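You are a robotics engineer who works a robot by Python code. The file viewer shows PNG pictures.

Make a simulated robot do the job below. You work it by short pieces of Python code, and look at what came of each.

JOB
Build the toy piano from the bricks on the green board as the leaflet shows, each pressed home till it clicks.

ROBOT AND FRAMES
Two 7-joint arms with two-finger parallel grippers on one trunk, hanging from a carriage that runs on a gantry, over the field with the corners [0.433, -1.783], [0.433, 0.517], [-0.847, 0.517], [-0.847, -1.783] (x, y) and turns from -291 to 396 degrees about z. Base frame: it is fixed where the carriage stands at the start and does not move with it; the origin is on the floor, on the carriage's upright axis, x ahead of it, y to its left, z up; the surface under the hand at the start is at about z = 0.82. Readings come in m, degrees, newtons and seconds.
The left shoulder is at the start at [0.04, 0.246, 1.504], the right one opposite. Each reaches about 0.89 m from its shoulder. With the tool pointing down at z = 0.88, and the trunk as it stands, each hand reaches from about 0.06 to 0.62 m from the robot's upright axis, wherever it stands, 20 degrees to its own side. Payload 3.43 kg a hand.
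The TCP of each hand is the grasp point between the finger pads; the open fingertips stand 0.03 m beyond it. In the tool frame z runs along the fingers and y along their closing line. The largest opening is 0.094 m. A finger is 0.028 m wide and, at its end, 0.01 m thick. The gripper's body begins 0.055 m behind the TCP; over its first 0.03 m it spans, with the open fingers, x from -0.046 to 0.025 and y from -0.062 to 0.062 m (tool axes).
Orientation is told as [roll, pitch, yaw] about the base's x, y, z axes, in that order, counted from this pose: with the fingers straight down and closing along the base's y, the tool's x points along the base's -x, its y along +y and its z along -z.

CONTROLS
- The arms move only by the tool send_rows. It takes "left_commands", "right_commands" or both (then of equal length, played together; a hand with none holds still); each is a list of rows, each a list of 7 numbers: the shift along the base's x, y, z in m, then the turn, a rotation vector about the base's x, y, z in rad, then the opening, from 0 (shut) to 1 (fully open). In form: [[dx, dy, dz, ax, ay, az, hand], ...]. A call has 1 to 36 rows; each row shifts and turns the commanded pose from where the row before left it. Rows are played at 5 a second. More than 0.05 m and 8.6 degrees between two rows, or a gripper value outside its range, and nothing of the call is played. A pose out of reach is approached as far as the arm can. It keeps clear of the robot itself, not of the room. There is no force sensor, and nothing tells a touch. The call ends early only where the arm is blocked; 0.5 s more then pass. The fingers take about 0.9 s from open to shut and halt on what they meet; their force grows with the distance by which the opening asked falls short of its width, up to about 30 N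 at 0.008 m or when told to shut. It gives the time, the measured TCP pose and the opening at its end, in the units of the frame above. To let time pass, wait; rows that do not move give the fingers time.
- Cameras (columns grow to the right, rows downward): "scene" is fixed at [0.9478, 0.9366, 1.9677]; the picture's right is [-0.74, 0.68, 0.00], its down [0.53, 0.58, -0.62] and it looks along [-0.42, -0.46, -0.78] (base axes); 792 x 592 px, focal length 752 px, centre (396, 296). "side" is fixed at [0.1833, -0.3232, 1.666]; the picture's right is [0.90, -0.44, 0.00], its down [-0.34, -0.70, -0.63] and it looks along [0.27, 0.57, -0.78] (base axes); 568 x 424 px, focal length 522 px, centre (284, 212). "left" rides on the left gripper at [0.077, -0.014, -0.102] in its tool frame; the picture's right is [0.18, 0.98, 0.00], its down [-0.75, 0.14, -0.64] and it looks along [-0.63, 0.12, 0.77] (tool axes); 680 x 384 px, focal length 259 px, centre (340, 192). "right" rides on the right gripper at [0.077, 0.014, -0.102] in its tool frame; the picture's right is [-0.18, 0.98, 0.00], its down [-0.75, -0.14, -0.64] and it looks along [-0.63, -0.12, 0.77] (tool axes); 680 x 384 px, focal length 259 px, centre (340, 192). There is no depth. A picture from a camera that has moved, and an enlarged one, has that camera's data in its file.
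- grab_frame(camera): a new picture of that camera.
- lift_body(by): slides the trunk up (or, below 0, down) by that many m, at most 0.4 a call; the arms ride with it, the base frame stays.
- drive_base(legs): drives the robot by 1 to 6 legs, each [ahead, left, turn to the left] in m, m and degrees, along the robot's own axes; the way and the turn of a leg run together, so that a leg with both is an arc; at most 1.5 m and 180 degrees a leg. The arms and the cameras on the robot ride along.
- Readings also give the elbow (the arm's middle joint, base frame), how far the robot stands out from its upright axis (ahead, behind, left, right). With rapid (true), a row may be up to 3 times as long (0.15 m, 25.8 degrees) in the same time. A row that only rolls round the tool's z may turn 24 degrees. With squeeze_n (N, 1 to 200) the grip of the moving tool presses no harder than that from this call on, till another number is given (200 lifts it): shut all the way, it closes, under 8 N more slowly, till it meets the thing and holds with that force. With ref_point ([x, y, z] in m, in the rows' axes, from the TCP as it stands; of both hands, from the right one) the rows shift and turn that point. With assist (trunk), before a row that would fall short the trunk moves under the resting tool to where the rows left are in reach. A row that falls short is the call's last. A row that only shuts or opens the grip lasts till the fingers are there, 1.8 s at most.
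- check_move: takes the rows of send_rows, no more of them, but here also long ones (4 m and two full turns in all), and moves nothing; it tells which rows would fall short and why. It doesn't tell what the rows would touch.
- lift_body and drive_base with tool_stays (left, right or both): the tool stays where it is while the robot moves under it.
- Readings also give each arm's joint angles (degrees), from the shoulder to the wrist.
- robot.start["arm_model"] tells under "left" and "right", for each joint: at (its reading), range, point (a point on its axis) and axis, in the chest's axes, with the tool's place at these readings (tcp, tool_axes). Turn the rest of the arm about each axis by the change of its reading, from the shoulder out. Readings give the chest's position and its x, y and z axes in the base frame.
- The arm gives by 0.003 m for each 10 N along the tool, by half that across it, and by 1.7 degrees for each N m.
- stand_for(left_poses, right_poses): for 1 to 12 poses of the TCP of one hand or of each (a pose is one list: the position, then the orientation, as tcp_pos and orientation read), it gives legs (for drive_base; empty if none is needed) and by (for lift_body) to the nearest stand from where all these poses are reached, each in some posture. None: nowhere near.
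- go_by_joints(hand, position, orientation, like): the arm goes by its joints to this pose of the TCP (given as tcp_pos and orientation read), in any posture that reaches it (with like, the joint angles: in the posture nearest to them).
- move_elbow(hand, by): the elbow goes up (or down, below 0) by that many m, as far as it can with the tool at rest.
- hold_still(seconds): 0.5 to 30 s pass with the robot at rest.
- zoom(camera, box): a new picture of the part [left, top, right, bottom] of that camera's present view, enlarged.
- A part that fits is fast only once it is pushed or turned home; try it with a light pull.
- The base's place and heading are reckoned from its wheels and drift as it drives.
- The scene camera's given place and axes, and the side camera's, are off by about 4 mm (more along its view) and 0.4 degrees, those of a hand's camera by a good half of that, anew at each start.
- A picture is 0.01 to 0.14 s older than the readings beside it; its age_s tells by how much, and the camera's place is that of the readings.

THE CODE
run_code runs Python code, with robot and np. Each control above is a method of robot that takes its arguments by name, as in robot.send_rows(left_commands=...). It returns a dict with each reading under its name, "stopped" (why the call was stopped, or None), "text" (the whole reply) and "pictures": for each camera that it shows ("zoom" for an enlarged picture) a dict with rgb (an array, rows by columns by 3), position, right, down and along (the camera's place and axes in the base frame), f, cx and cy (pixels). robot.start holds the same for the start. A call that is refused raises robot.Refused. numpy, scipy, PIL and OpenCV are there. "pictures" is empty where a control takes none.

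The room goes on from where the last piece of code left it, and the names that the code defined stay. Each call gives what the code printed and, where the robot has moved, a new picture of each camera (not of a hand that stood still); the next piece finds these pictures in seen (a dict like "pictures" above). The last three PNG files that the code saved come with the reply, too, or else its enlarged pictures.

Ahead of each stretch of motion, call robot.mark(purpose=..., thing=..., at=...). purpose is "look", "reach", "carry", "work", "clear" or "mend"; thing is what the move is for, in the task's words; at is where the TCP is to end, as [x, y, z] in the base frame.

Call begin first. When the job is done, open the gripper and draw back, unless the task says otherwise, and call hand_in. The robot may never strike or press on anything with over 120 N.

Request:
begin()

```text
The code runs in /workdir/runs/start0.
time_s: 0.0
left_tcp_pos: [0.3297, 0.4691, 1.1463]
left_orientation: [0.0, 0.1, 0.0]
left_opening: 0.0941
left_joint angles: [25.1, 87.2, -40.2, 115.8, -77.5, -8.8, 116.4]
left_elbow: [0.0746, 0.5814, 1.4814]
right_tcp_pos: [0.4619, 0.0333, 1.1299]
right_orientation: [0.0, 0.0, 0.0]
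right_opening: 0.0938
right_joint angles: [22.3, -9.4, -37.8, 89.8, 16.1, -113.9, 23.5]
right_elbow: [0.1866, -0.1742, 1.2032]
trunk travel left (down, up): [-0.736, 0.044]
robot x, y, heading: [0.0013, 0.0016, -0.1]
stands out: [0.513, 0.094, 0.653, 0.312]
chest position: [-0.0002, -0.0006, 1.5038]
chest axes: [[1.0, 0.0, 0.0], [0.0, 1.0, 0.0], [0.0, 0.0, 1.0]]
at 0 s; pictures: scene, right, left, side
```

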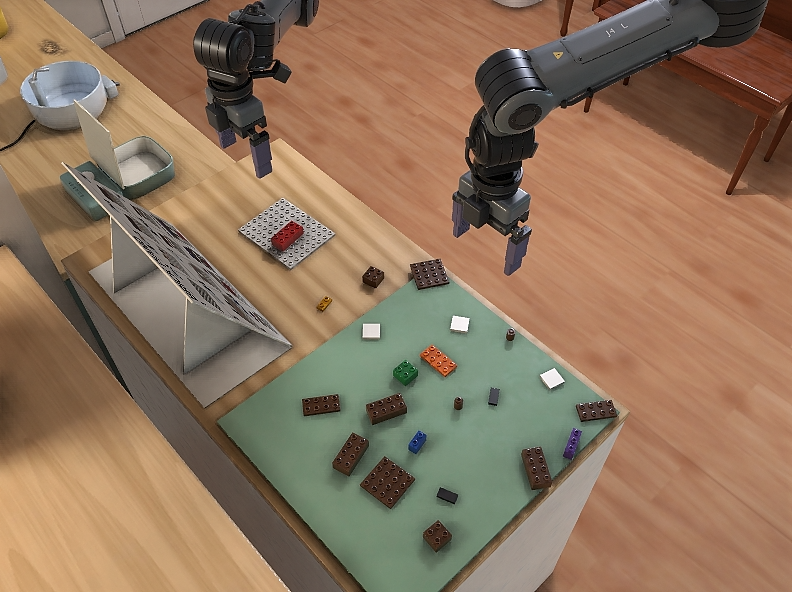

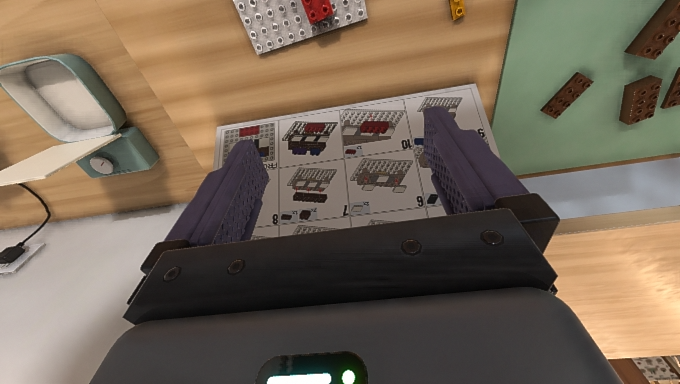

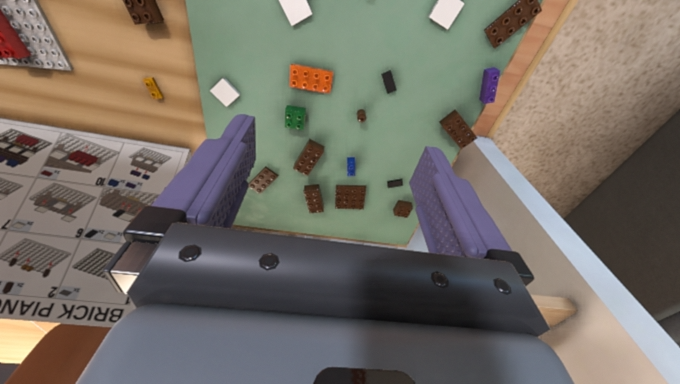

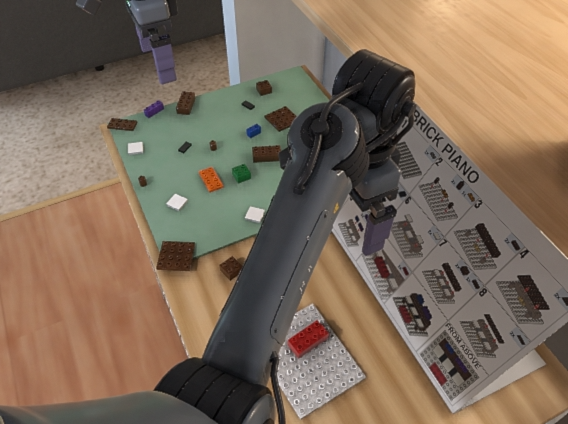

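```python
from PIL import Image
import cv2
print(robot.start.keys())
print(robot.start['arm_model'])
def save(p,name,scale=1):
    im=Image.fromarray(p['rgb'] if isinstance(p,dict) else p)
    if scale!=1: im=im.resize((int(im.width*scale),int(im.height*scale)),Image.LANCZOS)
    im.save(name)
z=robot.zoom(camera='side',box=[330,100,568,424])
print(z['text'])
save(z['pictures']['zoom'],'a.png')
print({k:v for k,v in z['pictures']['zoom'].items() if k!='rgb'}, z['pictures']['zoom']['rgb'].shape)
```

```text
dict_keys(['stopped', 'text', 'time_s', 'left_tcp_pos', 'left_orientation', 'left_opening', 'left_joint angles', 'left_elbow', 'right_tcp_pos', 'right_orientation', 'right_opening', 'right_joint angles', 'right_elbow', 'trunk travel left (down, up)', 'robot x, y, heading', 'stands out', 'chest position', 'chest axes', 'pictures', 'arm_model'])
{'left': {'at': [25.12, 87.15, -40.16, 115.77, -77.53, -8.79, 116.37], 'range': [[-66.0, 170.0], [-23.0, 147.0], [-147.0, 147.0], [2.0, 144.0], [-84.0, 84.0], [-115.0, 115.0], [-172.0, 172.0]], 'point': [[0.04, 0.1732, 0.0], [0.04, 0.2462, 0.0], [0.0421, 0.3477, -0.0046], [0.0773, 0.5836, -0.0233], [0.3345, 0.4802, -0.0885], [0.3292, 0.4695, -0.1657], [0.3292, 0.4695, -0.2207]], 'axis': [[0.0, -1.0, 0.0], [0.9054, 0.0, 0.4246], [-0.0211, -0.9988, 0.045], [-0.2598, -0.038, -0.9649], [-0.4387, -0.8855, 0.153], [-0.8961, 0.4439, 0.0], [0.0001, 0.0001, 1.0]], 'slides': [False, False, False, False, False, False, False], 'tcp': [0.3292, 0.4694, -0.3557], 'tool_axes': [[-1.0, -0.0002, 0.0001], [-0.0002, 1.0, -0.0001], [-0.0001, -0.0001, -1.0]]}, 'right': {'at': [22.28, -9.42, -37.76, 89.84, 16.09, -113.94, 23.52], 'range': [[-66.0, 170.0], [-23.0, 147.0], [-147.0, 147.0], [2.0, 144.0], [-84.0, 84.0], [-115.0, 115.0], [-172.0, 172.0]],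 'point': [[0.04, -0.1732, 0.0], [0.04, -0.2462, 0.0], [0.078, -0.2296, -0.0928], [0.1884, -0.1719, -0.297], [0.3967, 0.0043, -0.2152], [0.4622, 0.0328, -0.1835], [0.4622, 0.0328, -0.2385]], 'axis': [[0.0, -1.0, 0.0], [-0.9253, 0.0, -0.3791], [0.374, 0.1636, -0.9129], [0.6157, -0.78, 0.1125], [0.3721, 0.1619, -0.914], [0.399, -0.9169, 0.0], [0.0, 0.0, -1.0]], 'slides': [False, False, False, False, False, False, False], 'tcp': [0.4622, 0.0328, -0.3735], 'tool_axes': [[-1.0, 0.0, 0.0], [0.0, 1.0, 0.0], [0.0, 0.0, -1.0]]}}
1.31 times; it has an f, cx and cy of its own
{'position': array([ 0.1833, -0.3232,  1.666 ]), 'right': array([ 0.8997, -0.4365,  0.    ]), 'down': array([-0.339 , -0.6988, -0.6299]), 'along': array([ 0.2749,  0.5667, -0.7767]), 'f': 682.5, 'cx': 196.3, 'cy': 146.6, 'age_s': 0.022} (424, 568, 3)
at 0 s; pictures: a.png
```

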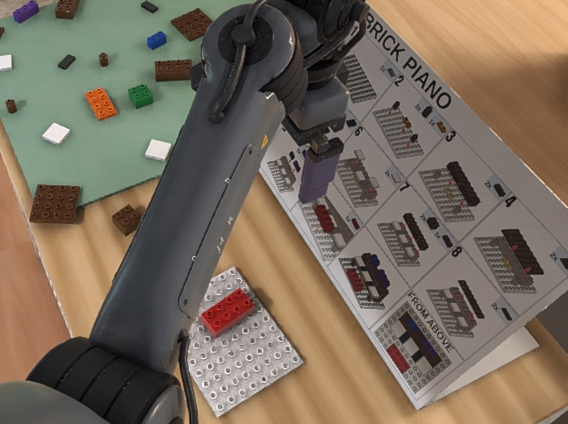

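```python
def mosaic(cam,box,S=6):
    base=robot.grab_frame(camera=cam)['pictures'][cam]
    H,W=base['rgb'].shape[:2]
    tw,th=W/S,H/S
    l,t,r,b=box
    out=np.zeros((int((b-t)*S),int((r-l)*S),3),np.float32); wt=np.zeros(out.shape[:2],np.float32)
    ys=np.arange(t,b,th*0.9); xs=np.arange(l,r,tw*0.9)
    for y in ys:
        for x in xs:
            x0=min(x,W-tw-0.01); y0=min(y,H-th-0.01)
            z=robot.zoom(camera=cam,box=[float(x0),float(y0),float(x0+tw),float(y0+th)])['pictures']['zoom']
            s=z['f']/base['f']
            # big pixel U = (u_base - l)*S ; u_base = (uz - cx)/s + cxb
            a=S/s
            M=np.array([[a,0,(-z['cx']/s+base['cx']-l)*S+0.5*a-0.5],[0,a,(-z['cy']/s+base['cy']-t)*S+0.5*a-0.5]])
            im=cv2.warpAffine(z['rgb'].astype(np.float32),M,(out.shape[1],out.shape[0]),flags=cv2.INTER_LINEAR)
            w=cv2.warpAffine(np.ones(z['rgb'].shape[:2],np.float32),M,(out.shape[1],out.shape[0]),flags=cv2.INTER_LINEAR)
            out+=im; wt+=w
    out=(out/np.maximum(wt,1e-6)[...,None]).clip(0,255).astype(np.uint8)
    p=dict(base); p['rgb']=out; p['f']=base['f']*S; p['cx']=(base['cx']-l)*S; p['cy']=(base['cy']-t)*S
    return p
import time
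t=time.time()
ms=mosaic('side',[320,90,568,424])
print(time.time()-t, ms['rgb'].shape)
save(ms,'a.png',0.6)
```

```text
11.527397394180298 (2004, 1488, 3)
at 0 s; pictures: a.png
```

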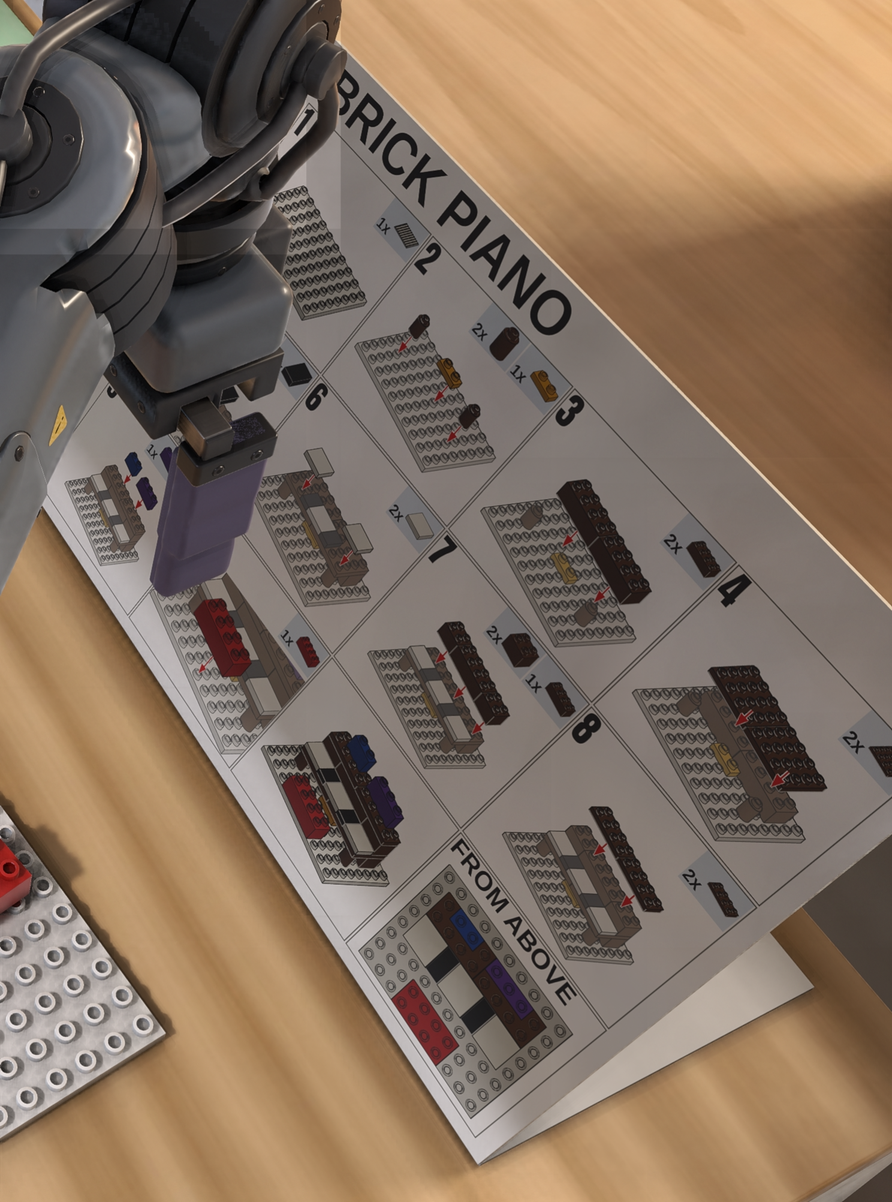

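```python
src=np.array([(428,233),(573,391),(736,566),(448,527),(594,703),(757,904),(333,654),(461,828),(607,1028),(130,612),(232,768),(345,940),(476,1137)])/0.6
dst=np.array([(1,0),(2,0),(3,0),(2,1),(3,1),(4,1),(2,2),(3,2),(4,2),(1,3),(2,3),(3,3),(4,3)],float)
cw,ch=700,600
Hl,_=cv2.findHomography(src,dst*[cw,ch]+[30,30])
L=cv2.warpPerspective(ms['rgb'],Hl,(4*cw+60,3*ch+60),flags=cv2.INTER_CUBIC)
L=np.clip(255*(L/255.)**0.75*1.2,0,255).astype(np.uint8)
save(L[:ch+60,cw:3*cw+60],'a.png');save(L[:2*ch+60,3*cw:],'b.png');save(L[ch:2*ch+60,cw:3*cw+60],'c.png')
```

```text
at 0 s; pictures: a.png, b.png, c.png
```

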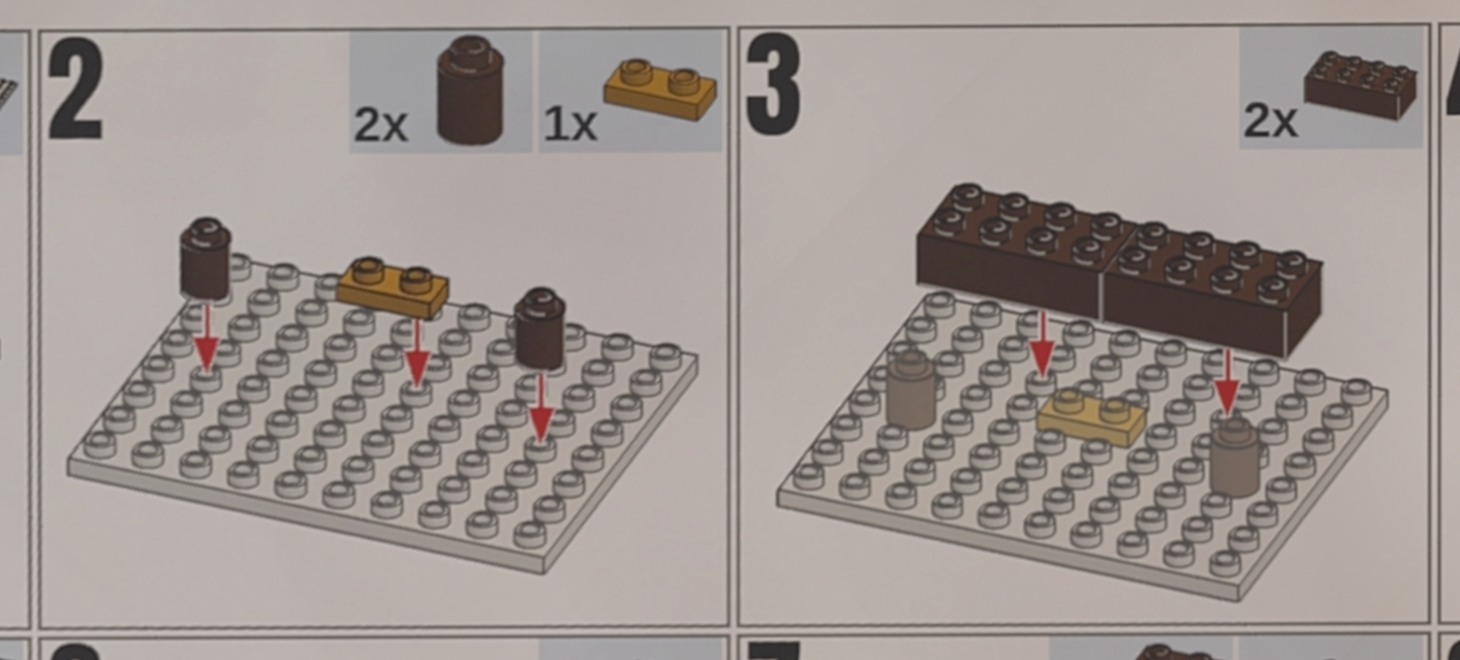

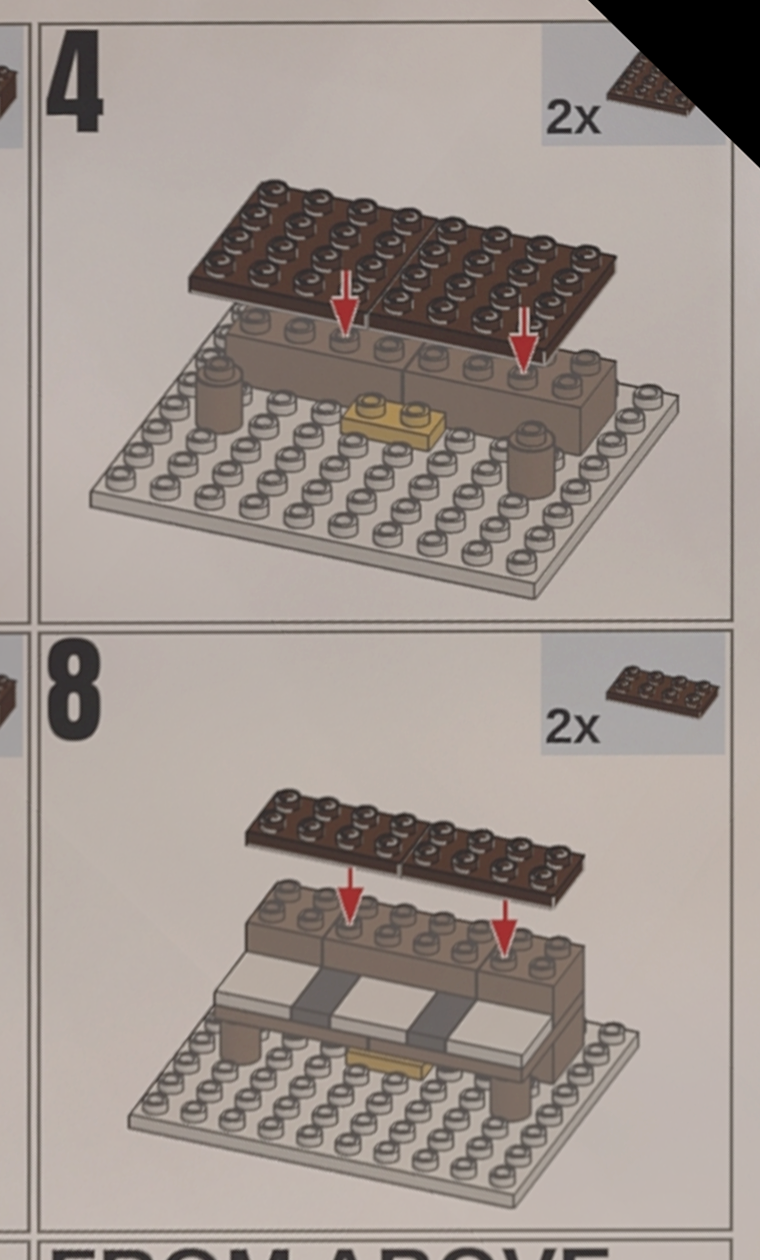

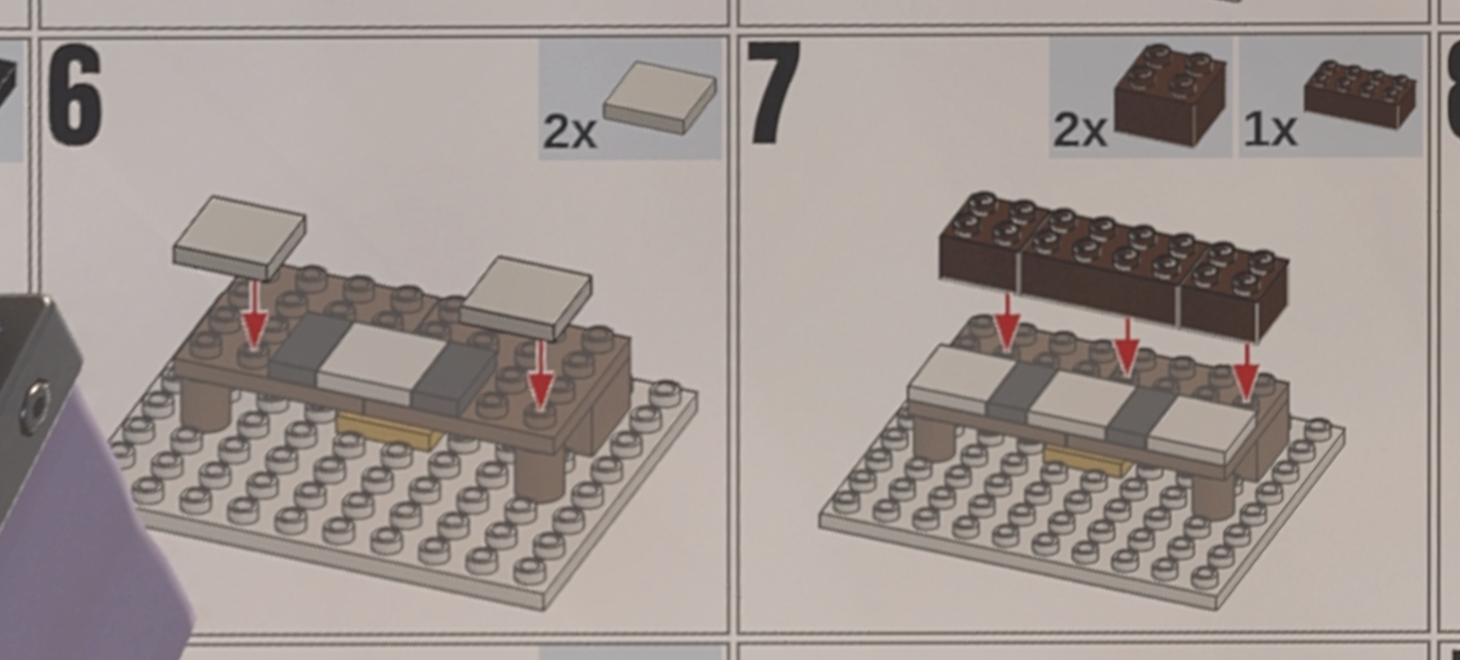

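```python
save(L[2*ch:,0:2*cw+60],'a.png');save(L[2*ch:,2*cw:],'b.png')
```

```text
at 0 s; pictures: a.png, b.png
```

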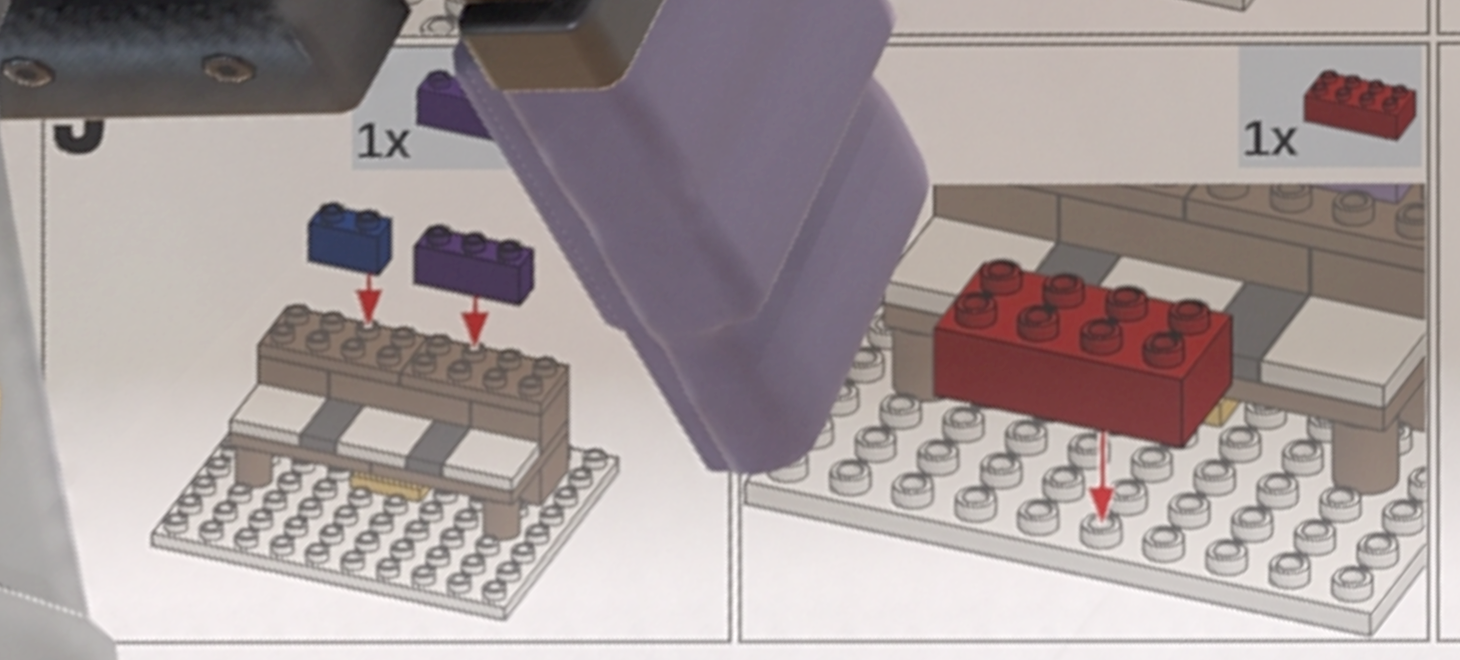

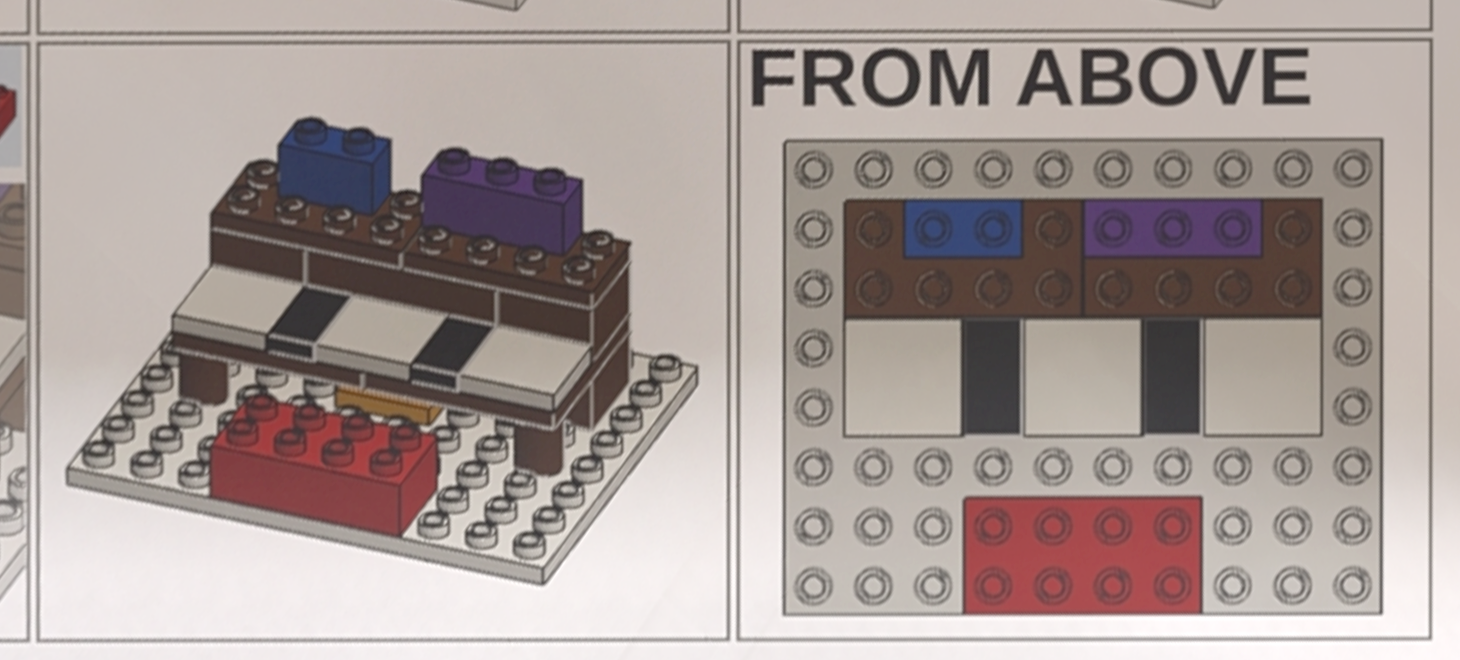

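```python
z=robot.zoom(camera='scene',box=[220,180,352,279])['pictures']['zoom'];save(z,'a.png',1.5)
z=robot.zoom(camera='side',box=[260,290,400,424])['pictures']['zoom'];save(z,'b.png',2)
ml=mosaic('left',[0,110,200,330],S=6)
save(np.rot90(ml['rgb'],2).copy(),'c.png')
```

```text
at 0 s; pictures: a.png, b.png, c.png
```

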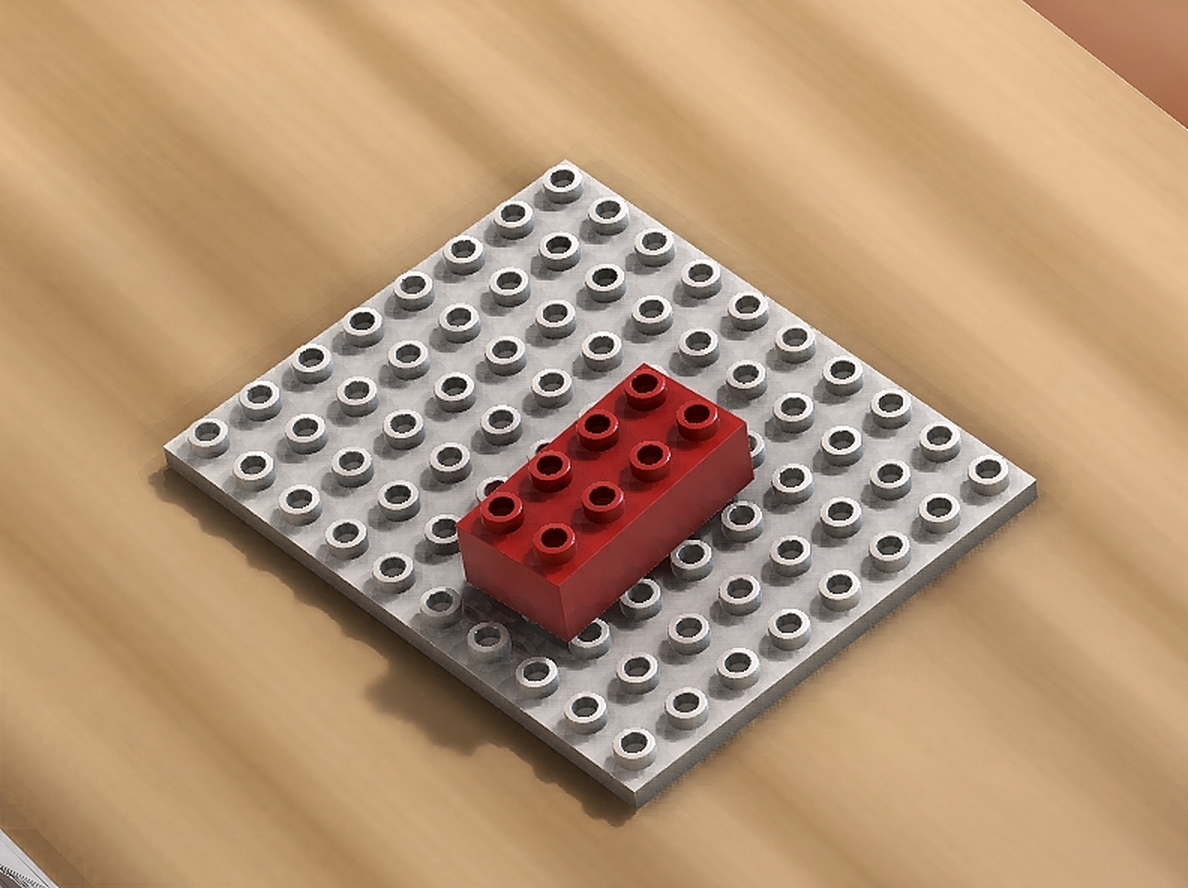

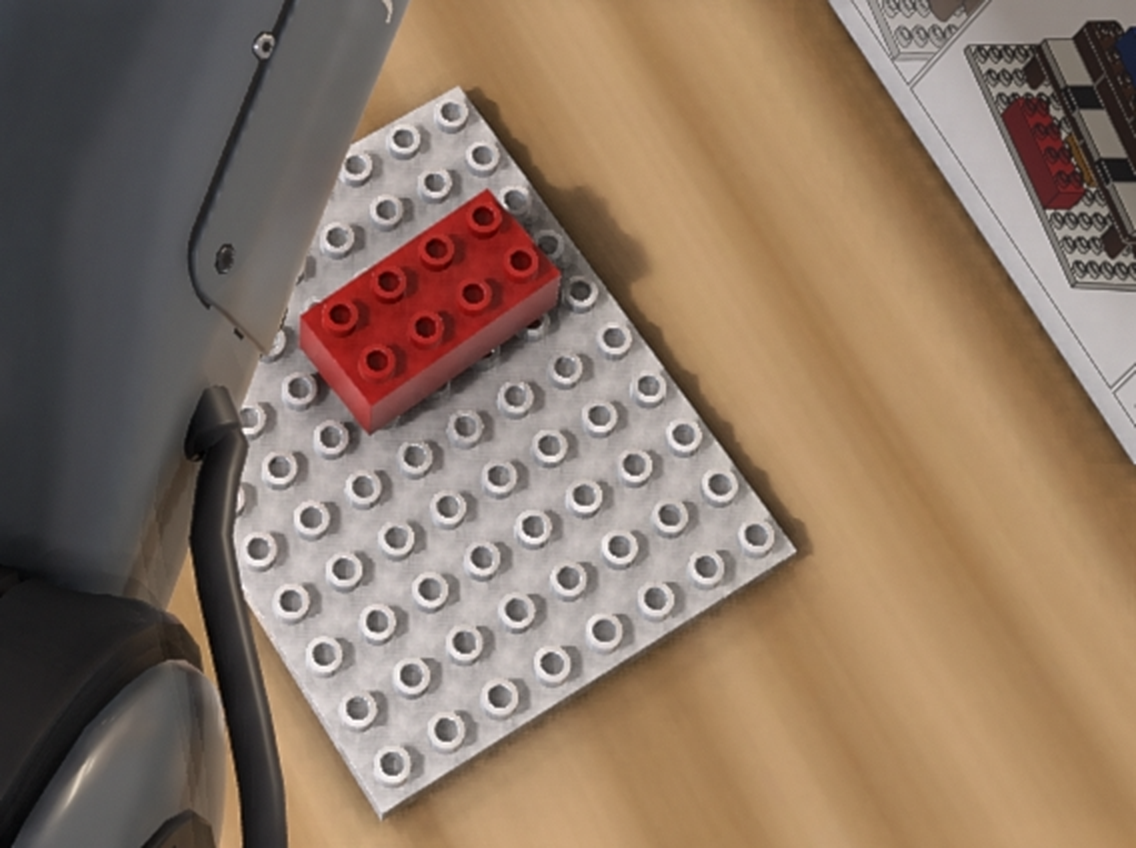

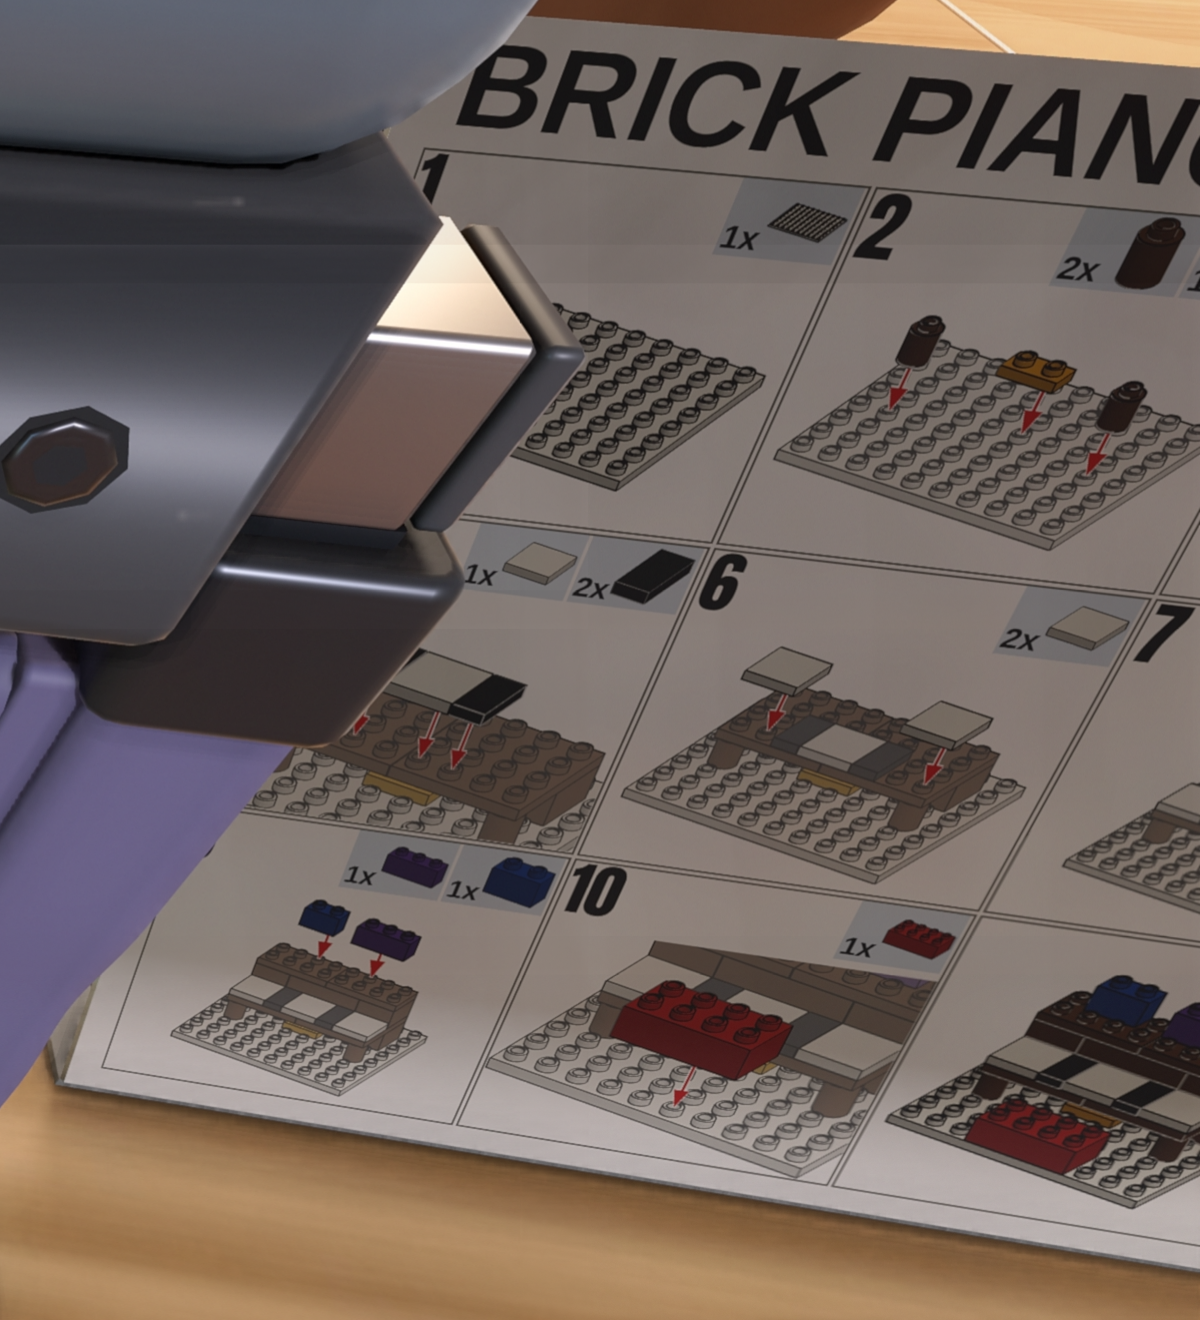

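```python
S0=mosaic('scene',[220,180,650,580],S=6)
D0=mosaic('side',[90,50,390,424],S=6)
def crop(p,box,name,scale=1):
    l,t,r,b=[int(v) for v in box]
    save(p['rgb'][max(t,0):b,max(l,0):r].copy(),name,scale)
print(S0['rgb'].shape,D0['rgb'].shape)
crop(S0,[450,400,2100,1300],'a.png')
crop(S0,[450,1150,1650,2300],'b.png')
crop(S0,[1500,1050,2580,2050],'c.png')
```

```text
(2400, 2580, 3) (2244, 1800, 3)
at 0 s; pictures: a.png, b.png, c.png
```

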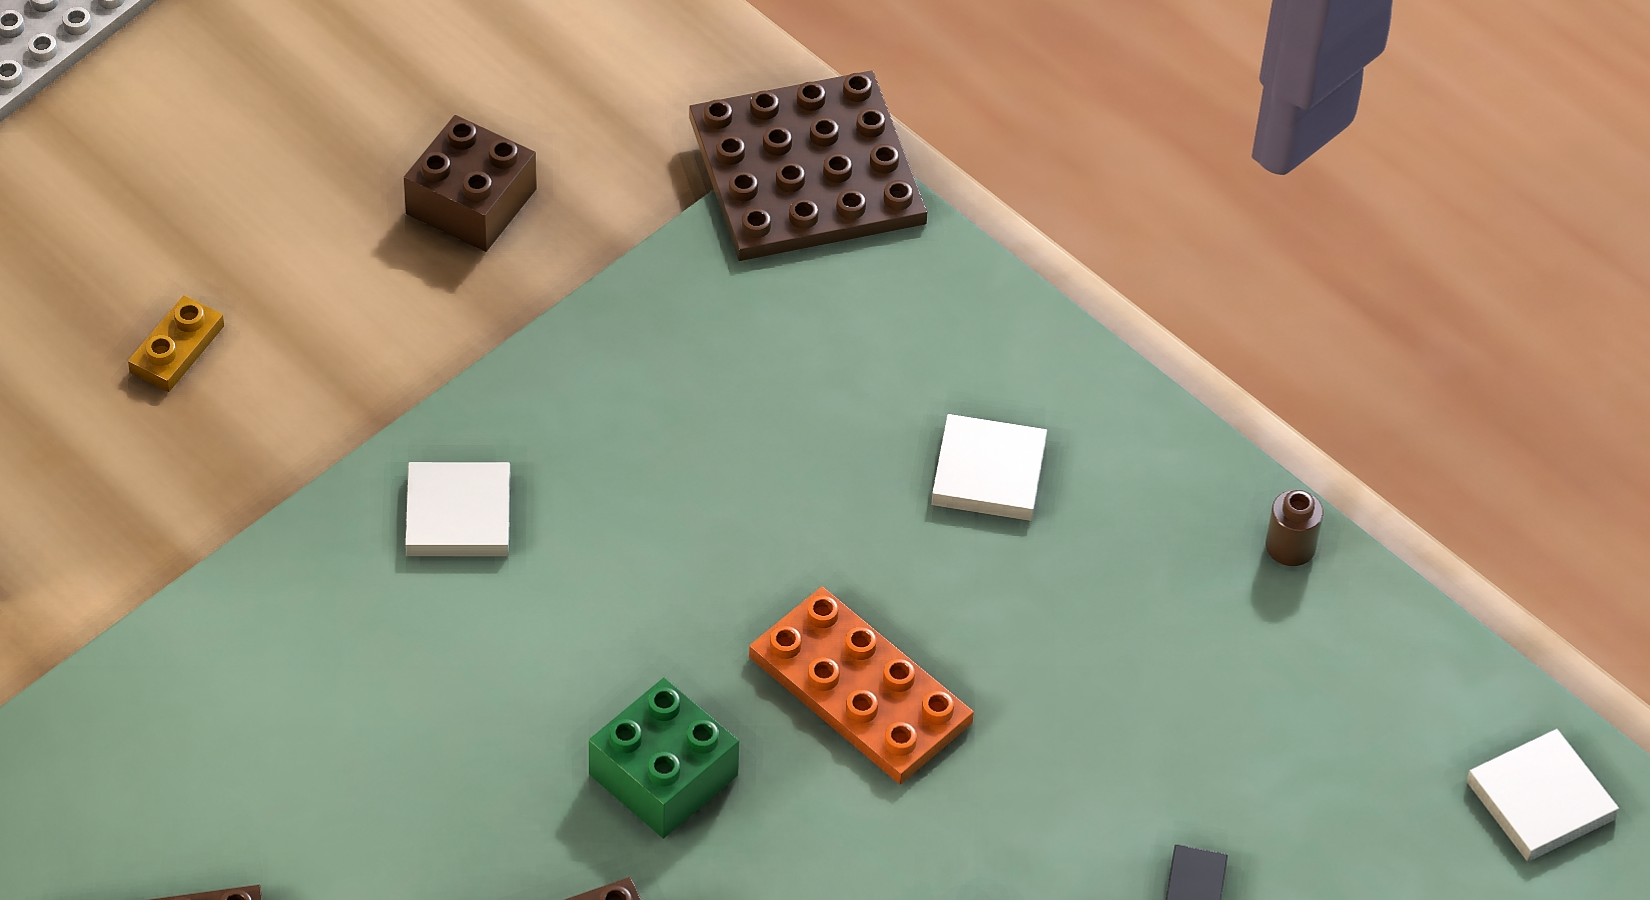

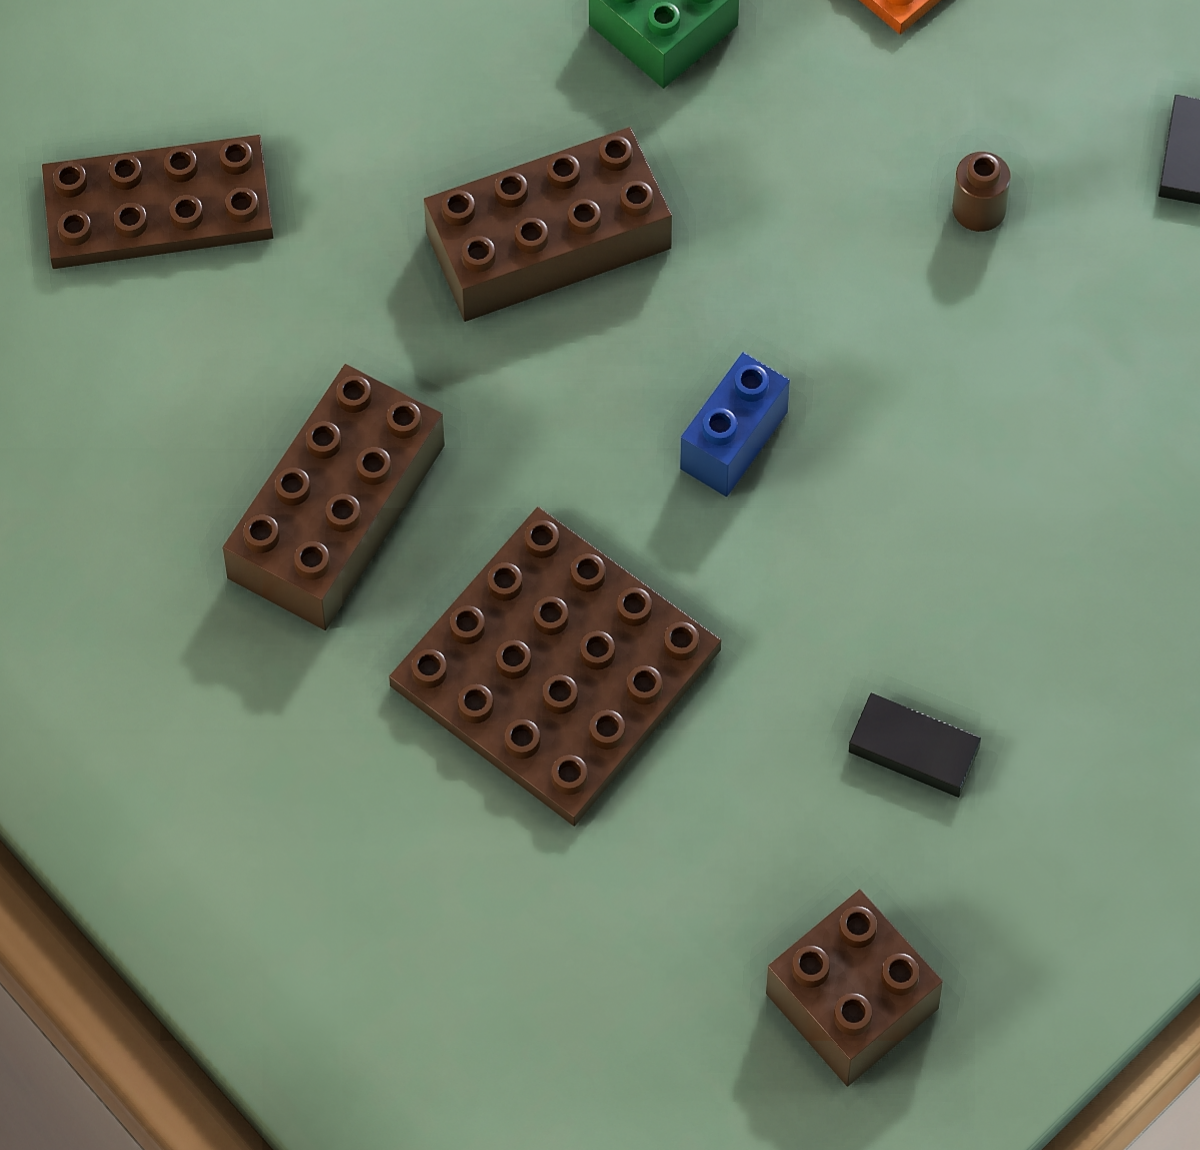

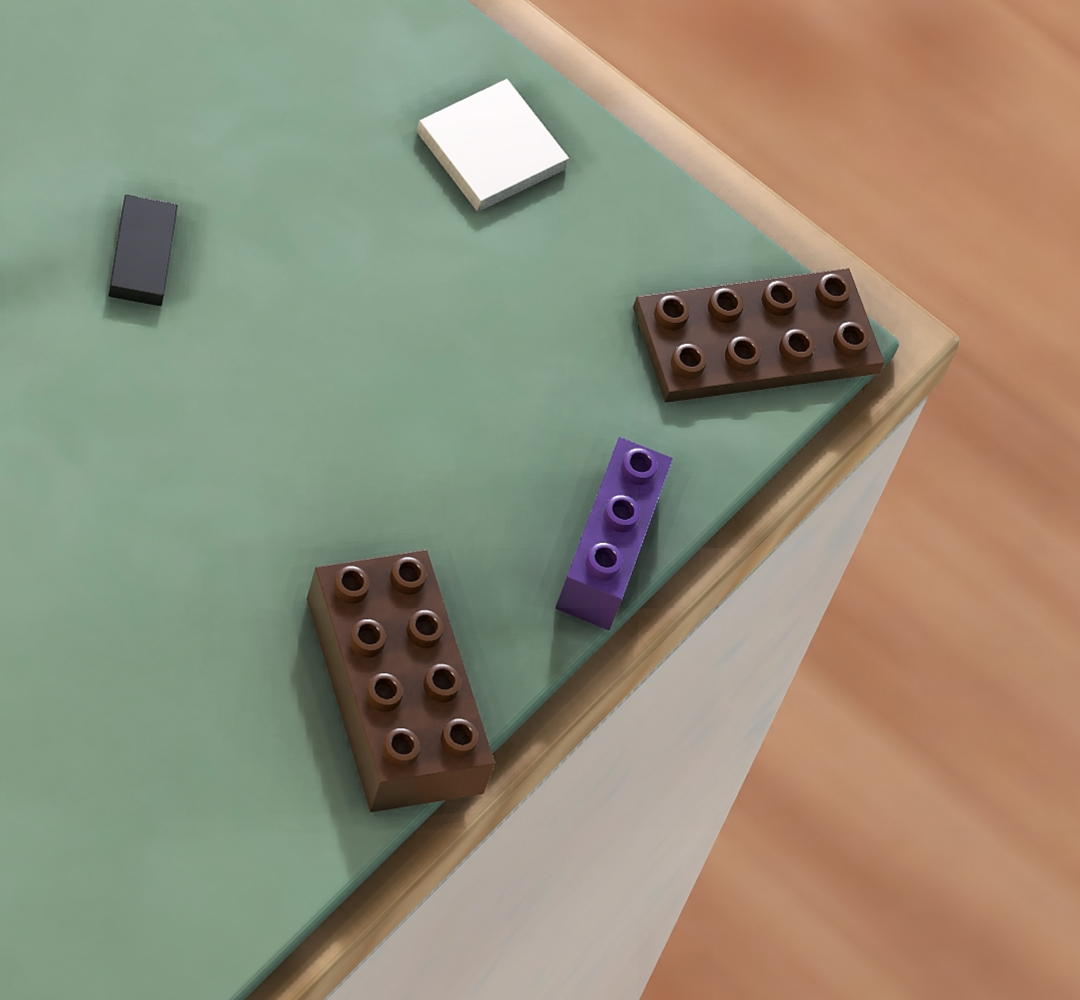

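```python
L0=mosaic('left',[0,0,560,240],S=6)
R0=mosaic('right',[220,0,680,140],S=6)
crop(D0,[0,100,1400,1450],'a.png')
save(L0,'b.png',0.55)
save(R0,'c.png',0.6)
import pickle
pickle.dump(dict(S0=S0,D0=D0,L0=L0,R0=R0),open('start.pkl','wb'))
for p in (S0,D0,L0,R0): print({k:v for k,v in p.items() if k!='rgb'})
```

```text
{'position': array([0.9478, 0.9366, 1.9677]), 'right': array([-0.7365,  0.6764,  0.    ]), 'down': array([ 0.5297,  0.5767, -0.622 ]), 'along': array([-0.4207, -0.4581, -0.783 ]), 'f': 4509.0, 'cx': 1056.0, 'cy': 696.0, 'age_s': 0.033}
{'position': array([ 0.1833, -0.3232,  1.666 ]), 'right': array([ 0.8997, -0.4365,  0.    ]), 'down': array([-0.339 , -0.6988, -0.6299]), 'along': array([ 0.2749,  0.5667, -0.7767]), 'f': 3129.0, 'cx': 1164.0, 'cy': 972.0, 'age_s': 0.022}
{'position': array([0.252 , 0.4559, 1.2511]), 'right': array([-1.850e-01,  9.828e-01,  4.000e-04]), 'down': array([0.7539, 0.1417, 0.6414]), 'along': array([ 0.6303,  0.1189, -0.7672]), 'f': 1555.8000000000002, 'cx': 2040.0, 'cy': 1152.0, 'age_s': 0.019}
{'position': array([0.3868, 0.0476, 1.2325]), 'right': array([ 1.852e-01,  9.827e-01, -2.000e-04]), 'down': array([ 0.7539, -0.1418,  0.6415]), 'along': array([ 0.6303, -0.119 , -0.7671]), 'f': 1555.8000000000002, 'cx': 720.0, 'cy': 1152.0, 'age_s': 0.021}
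at 0 s; pictures: a.png, b.png, c.png
```

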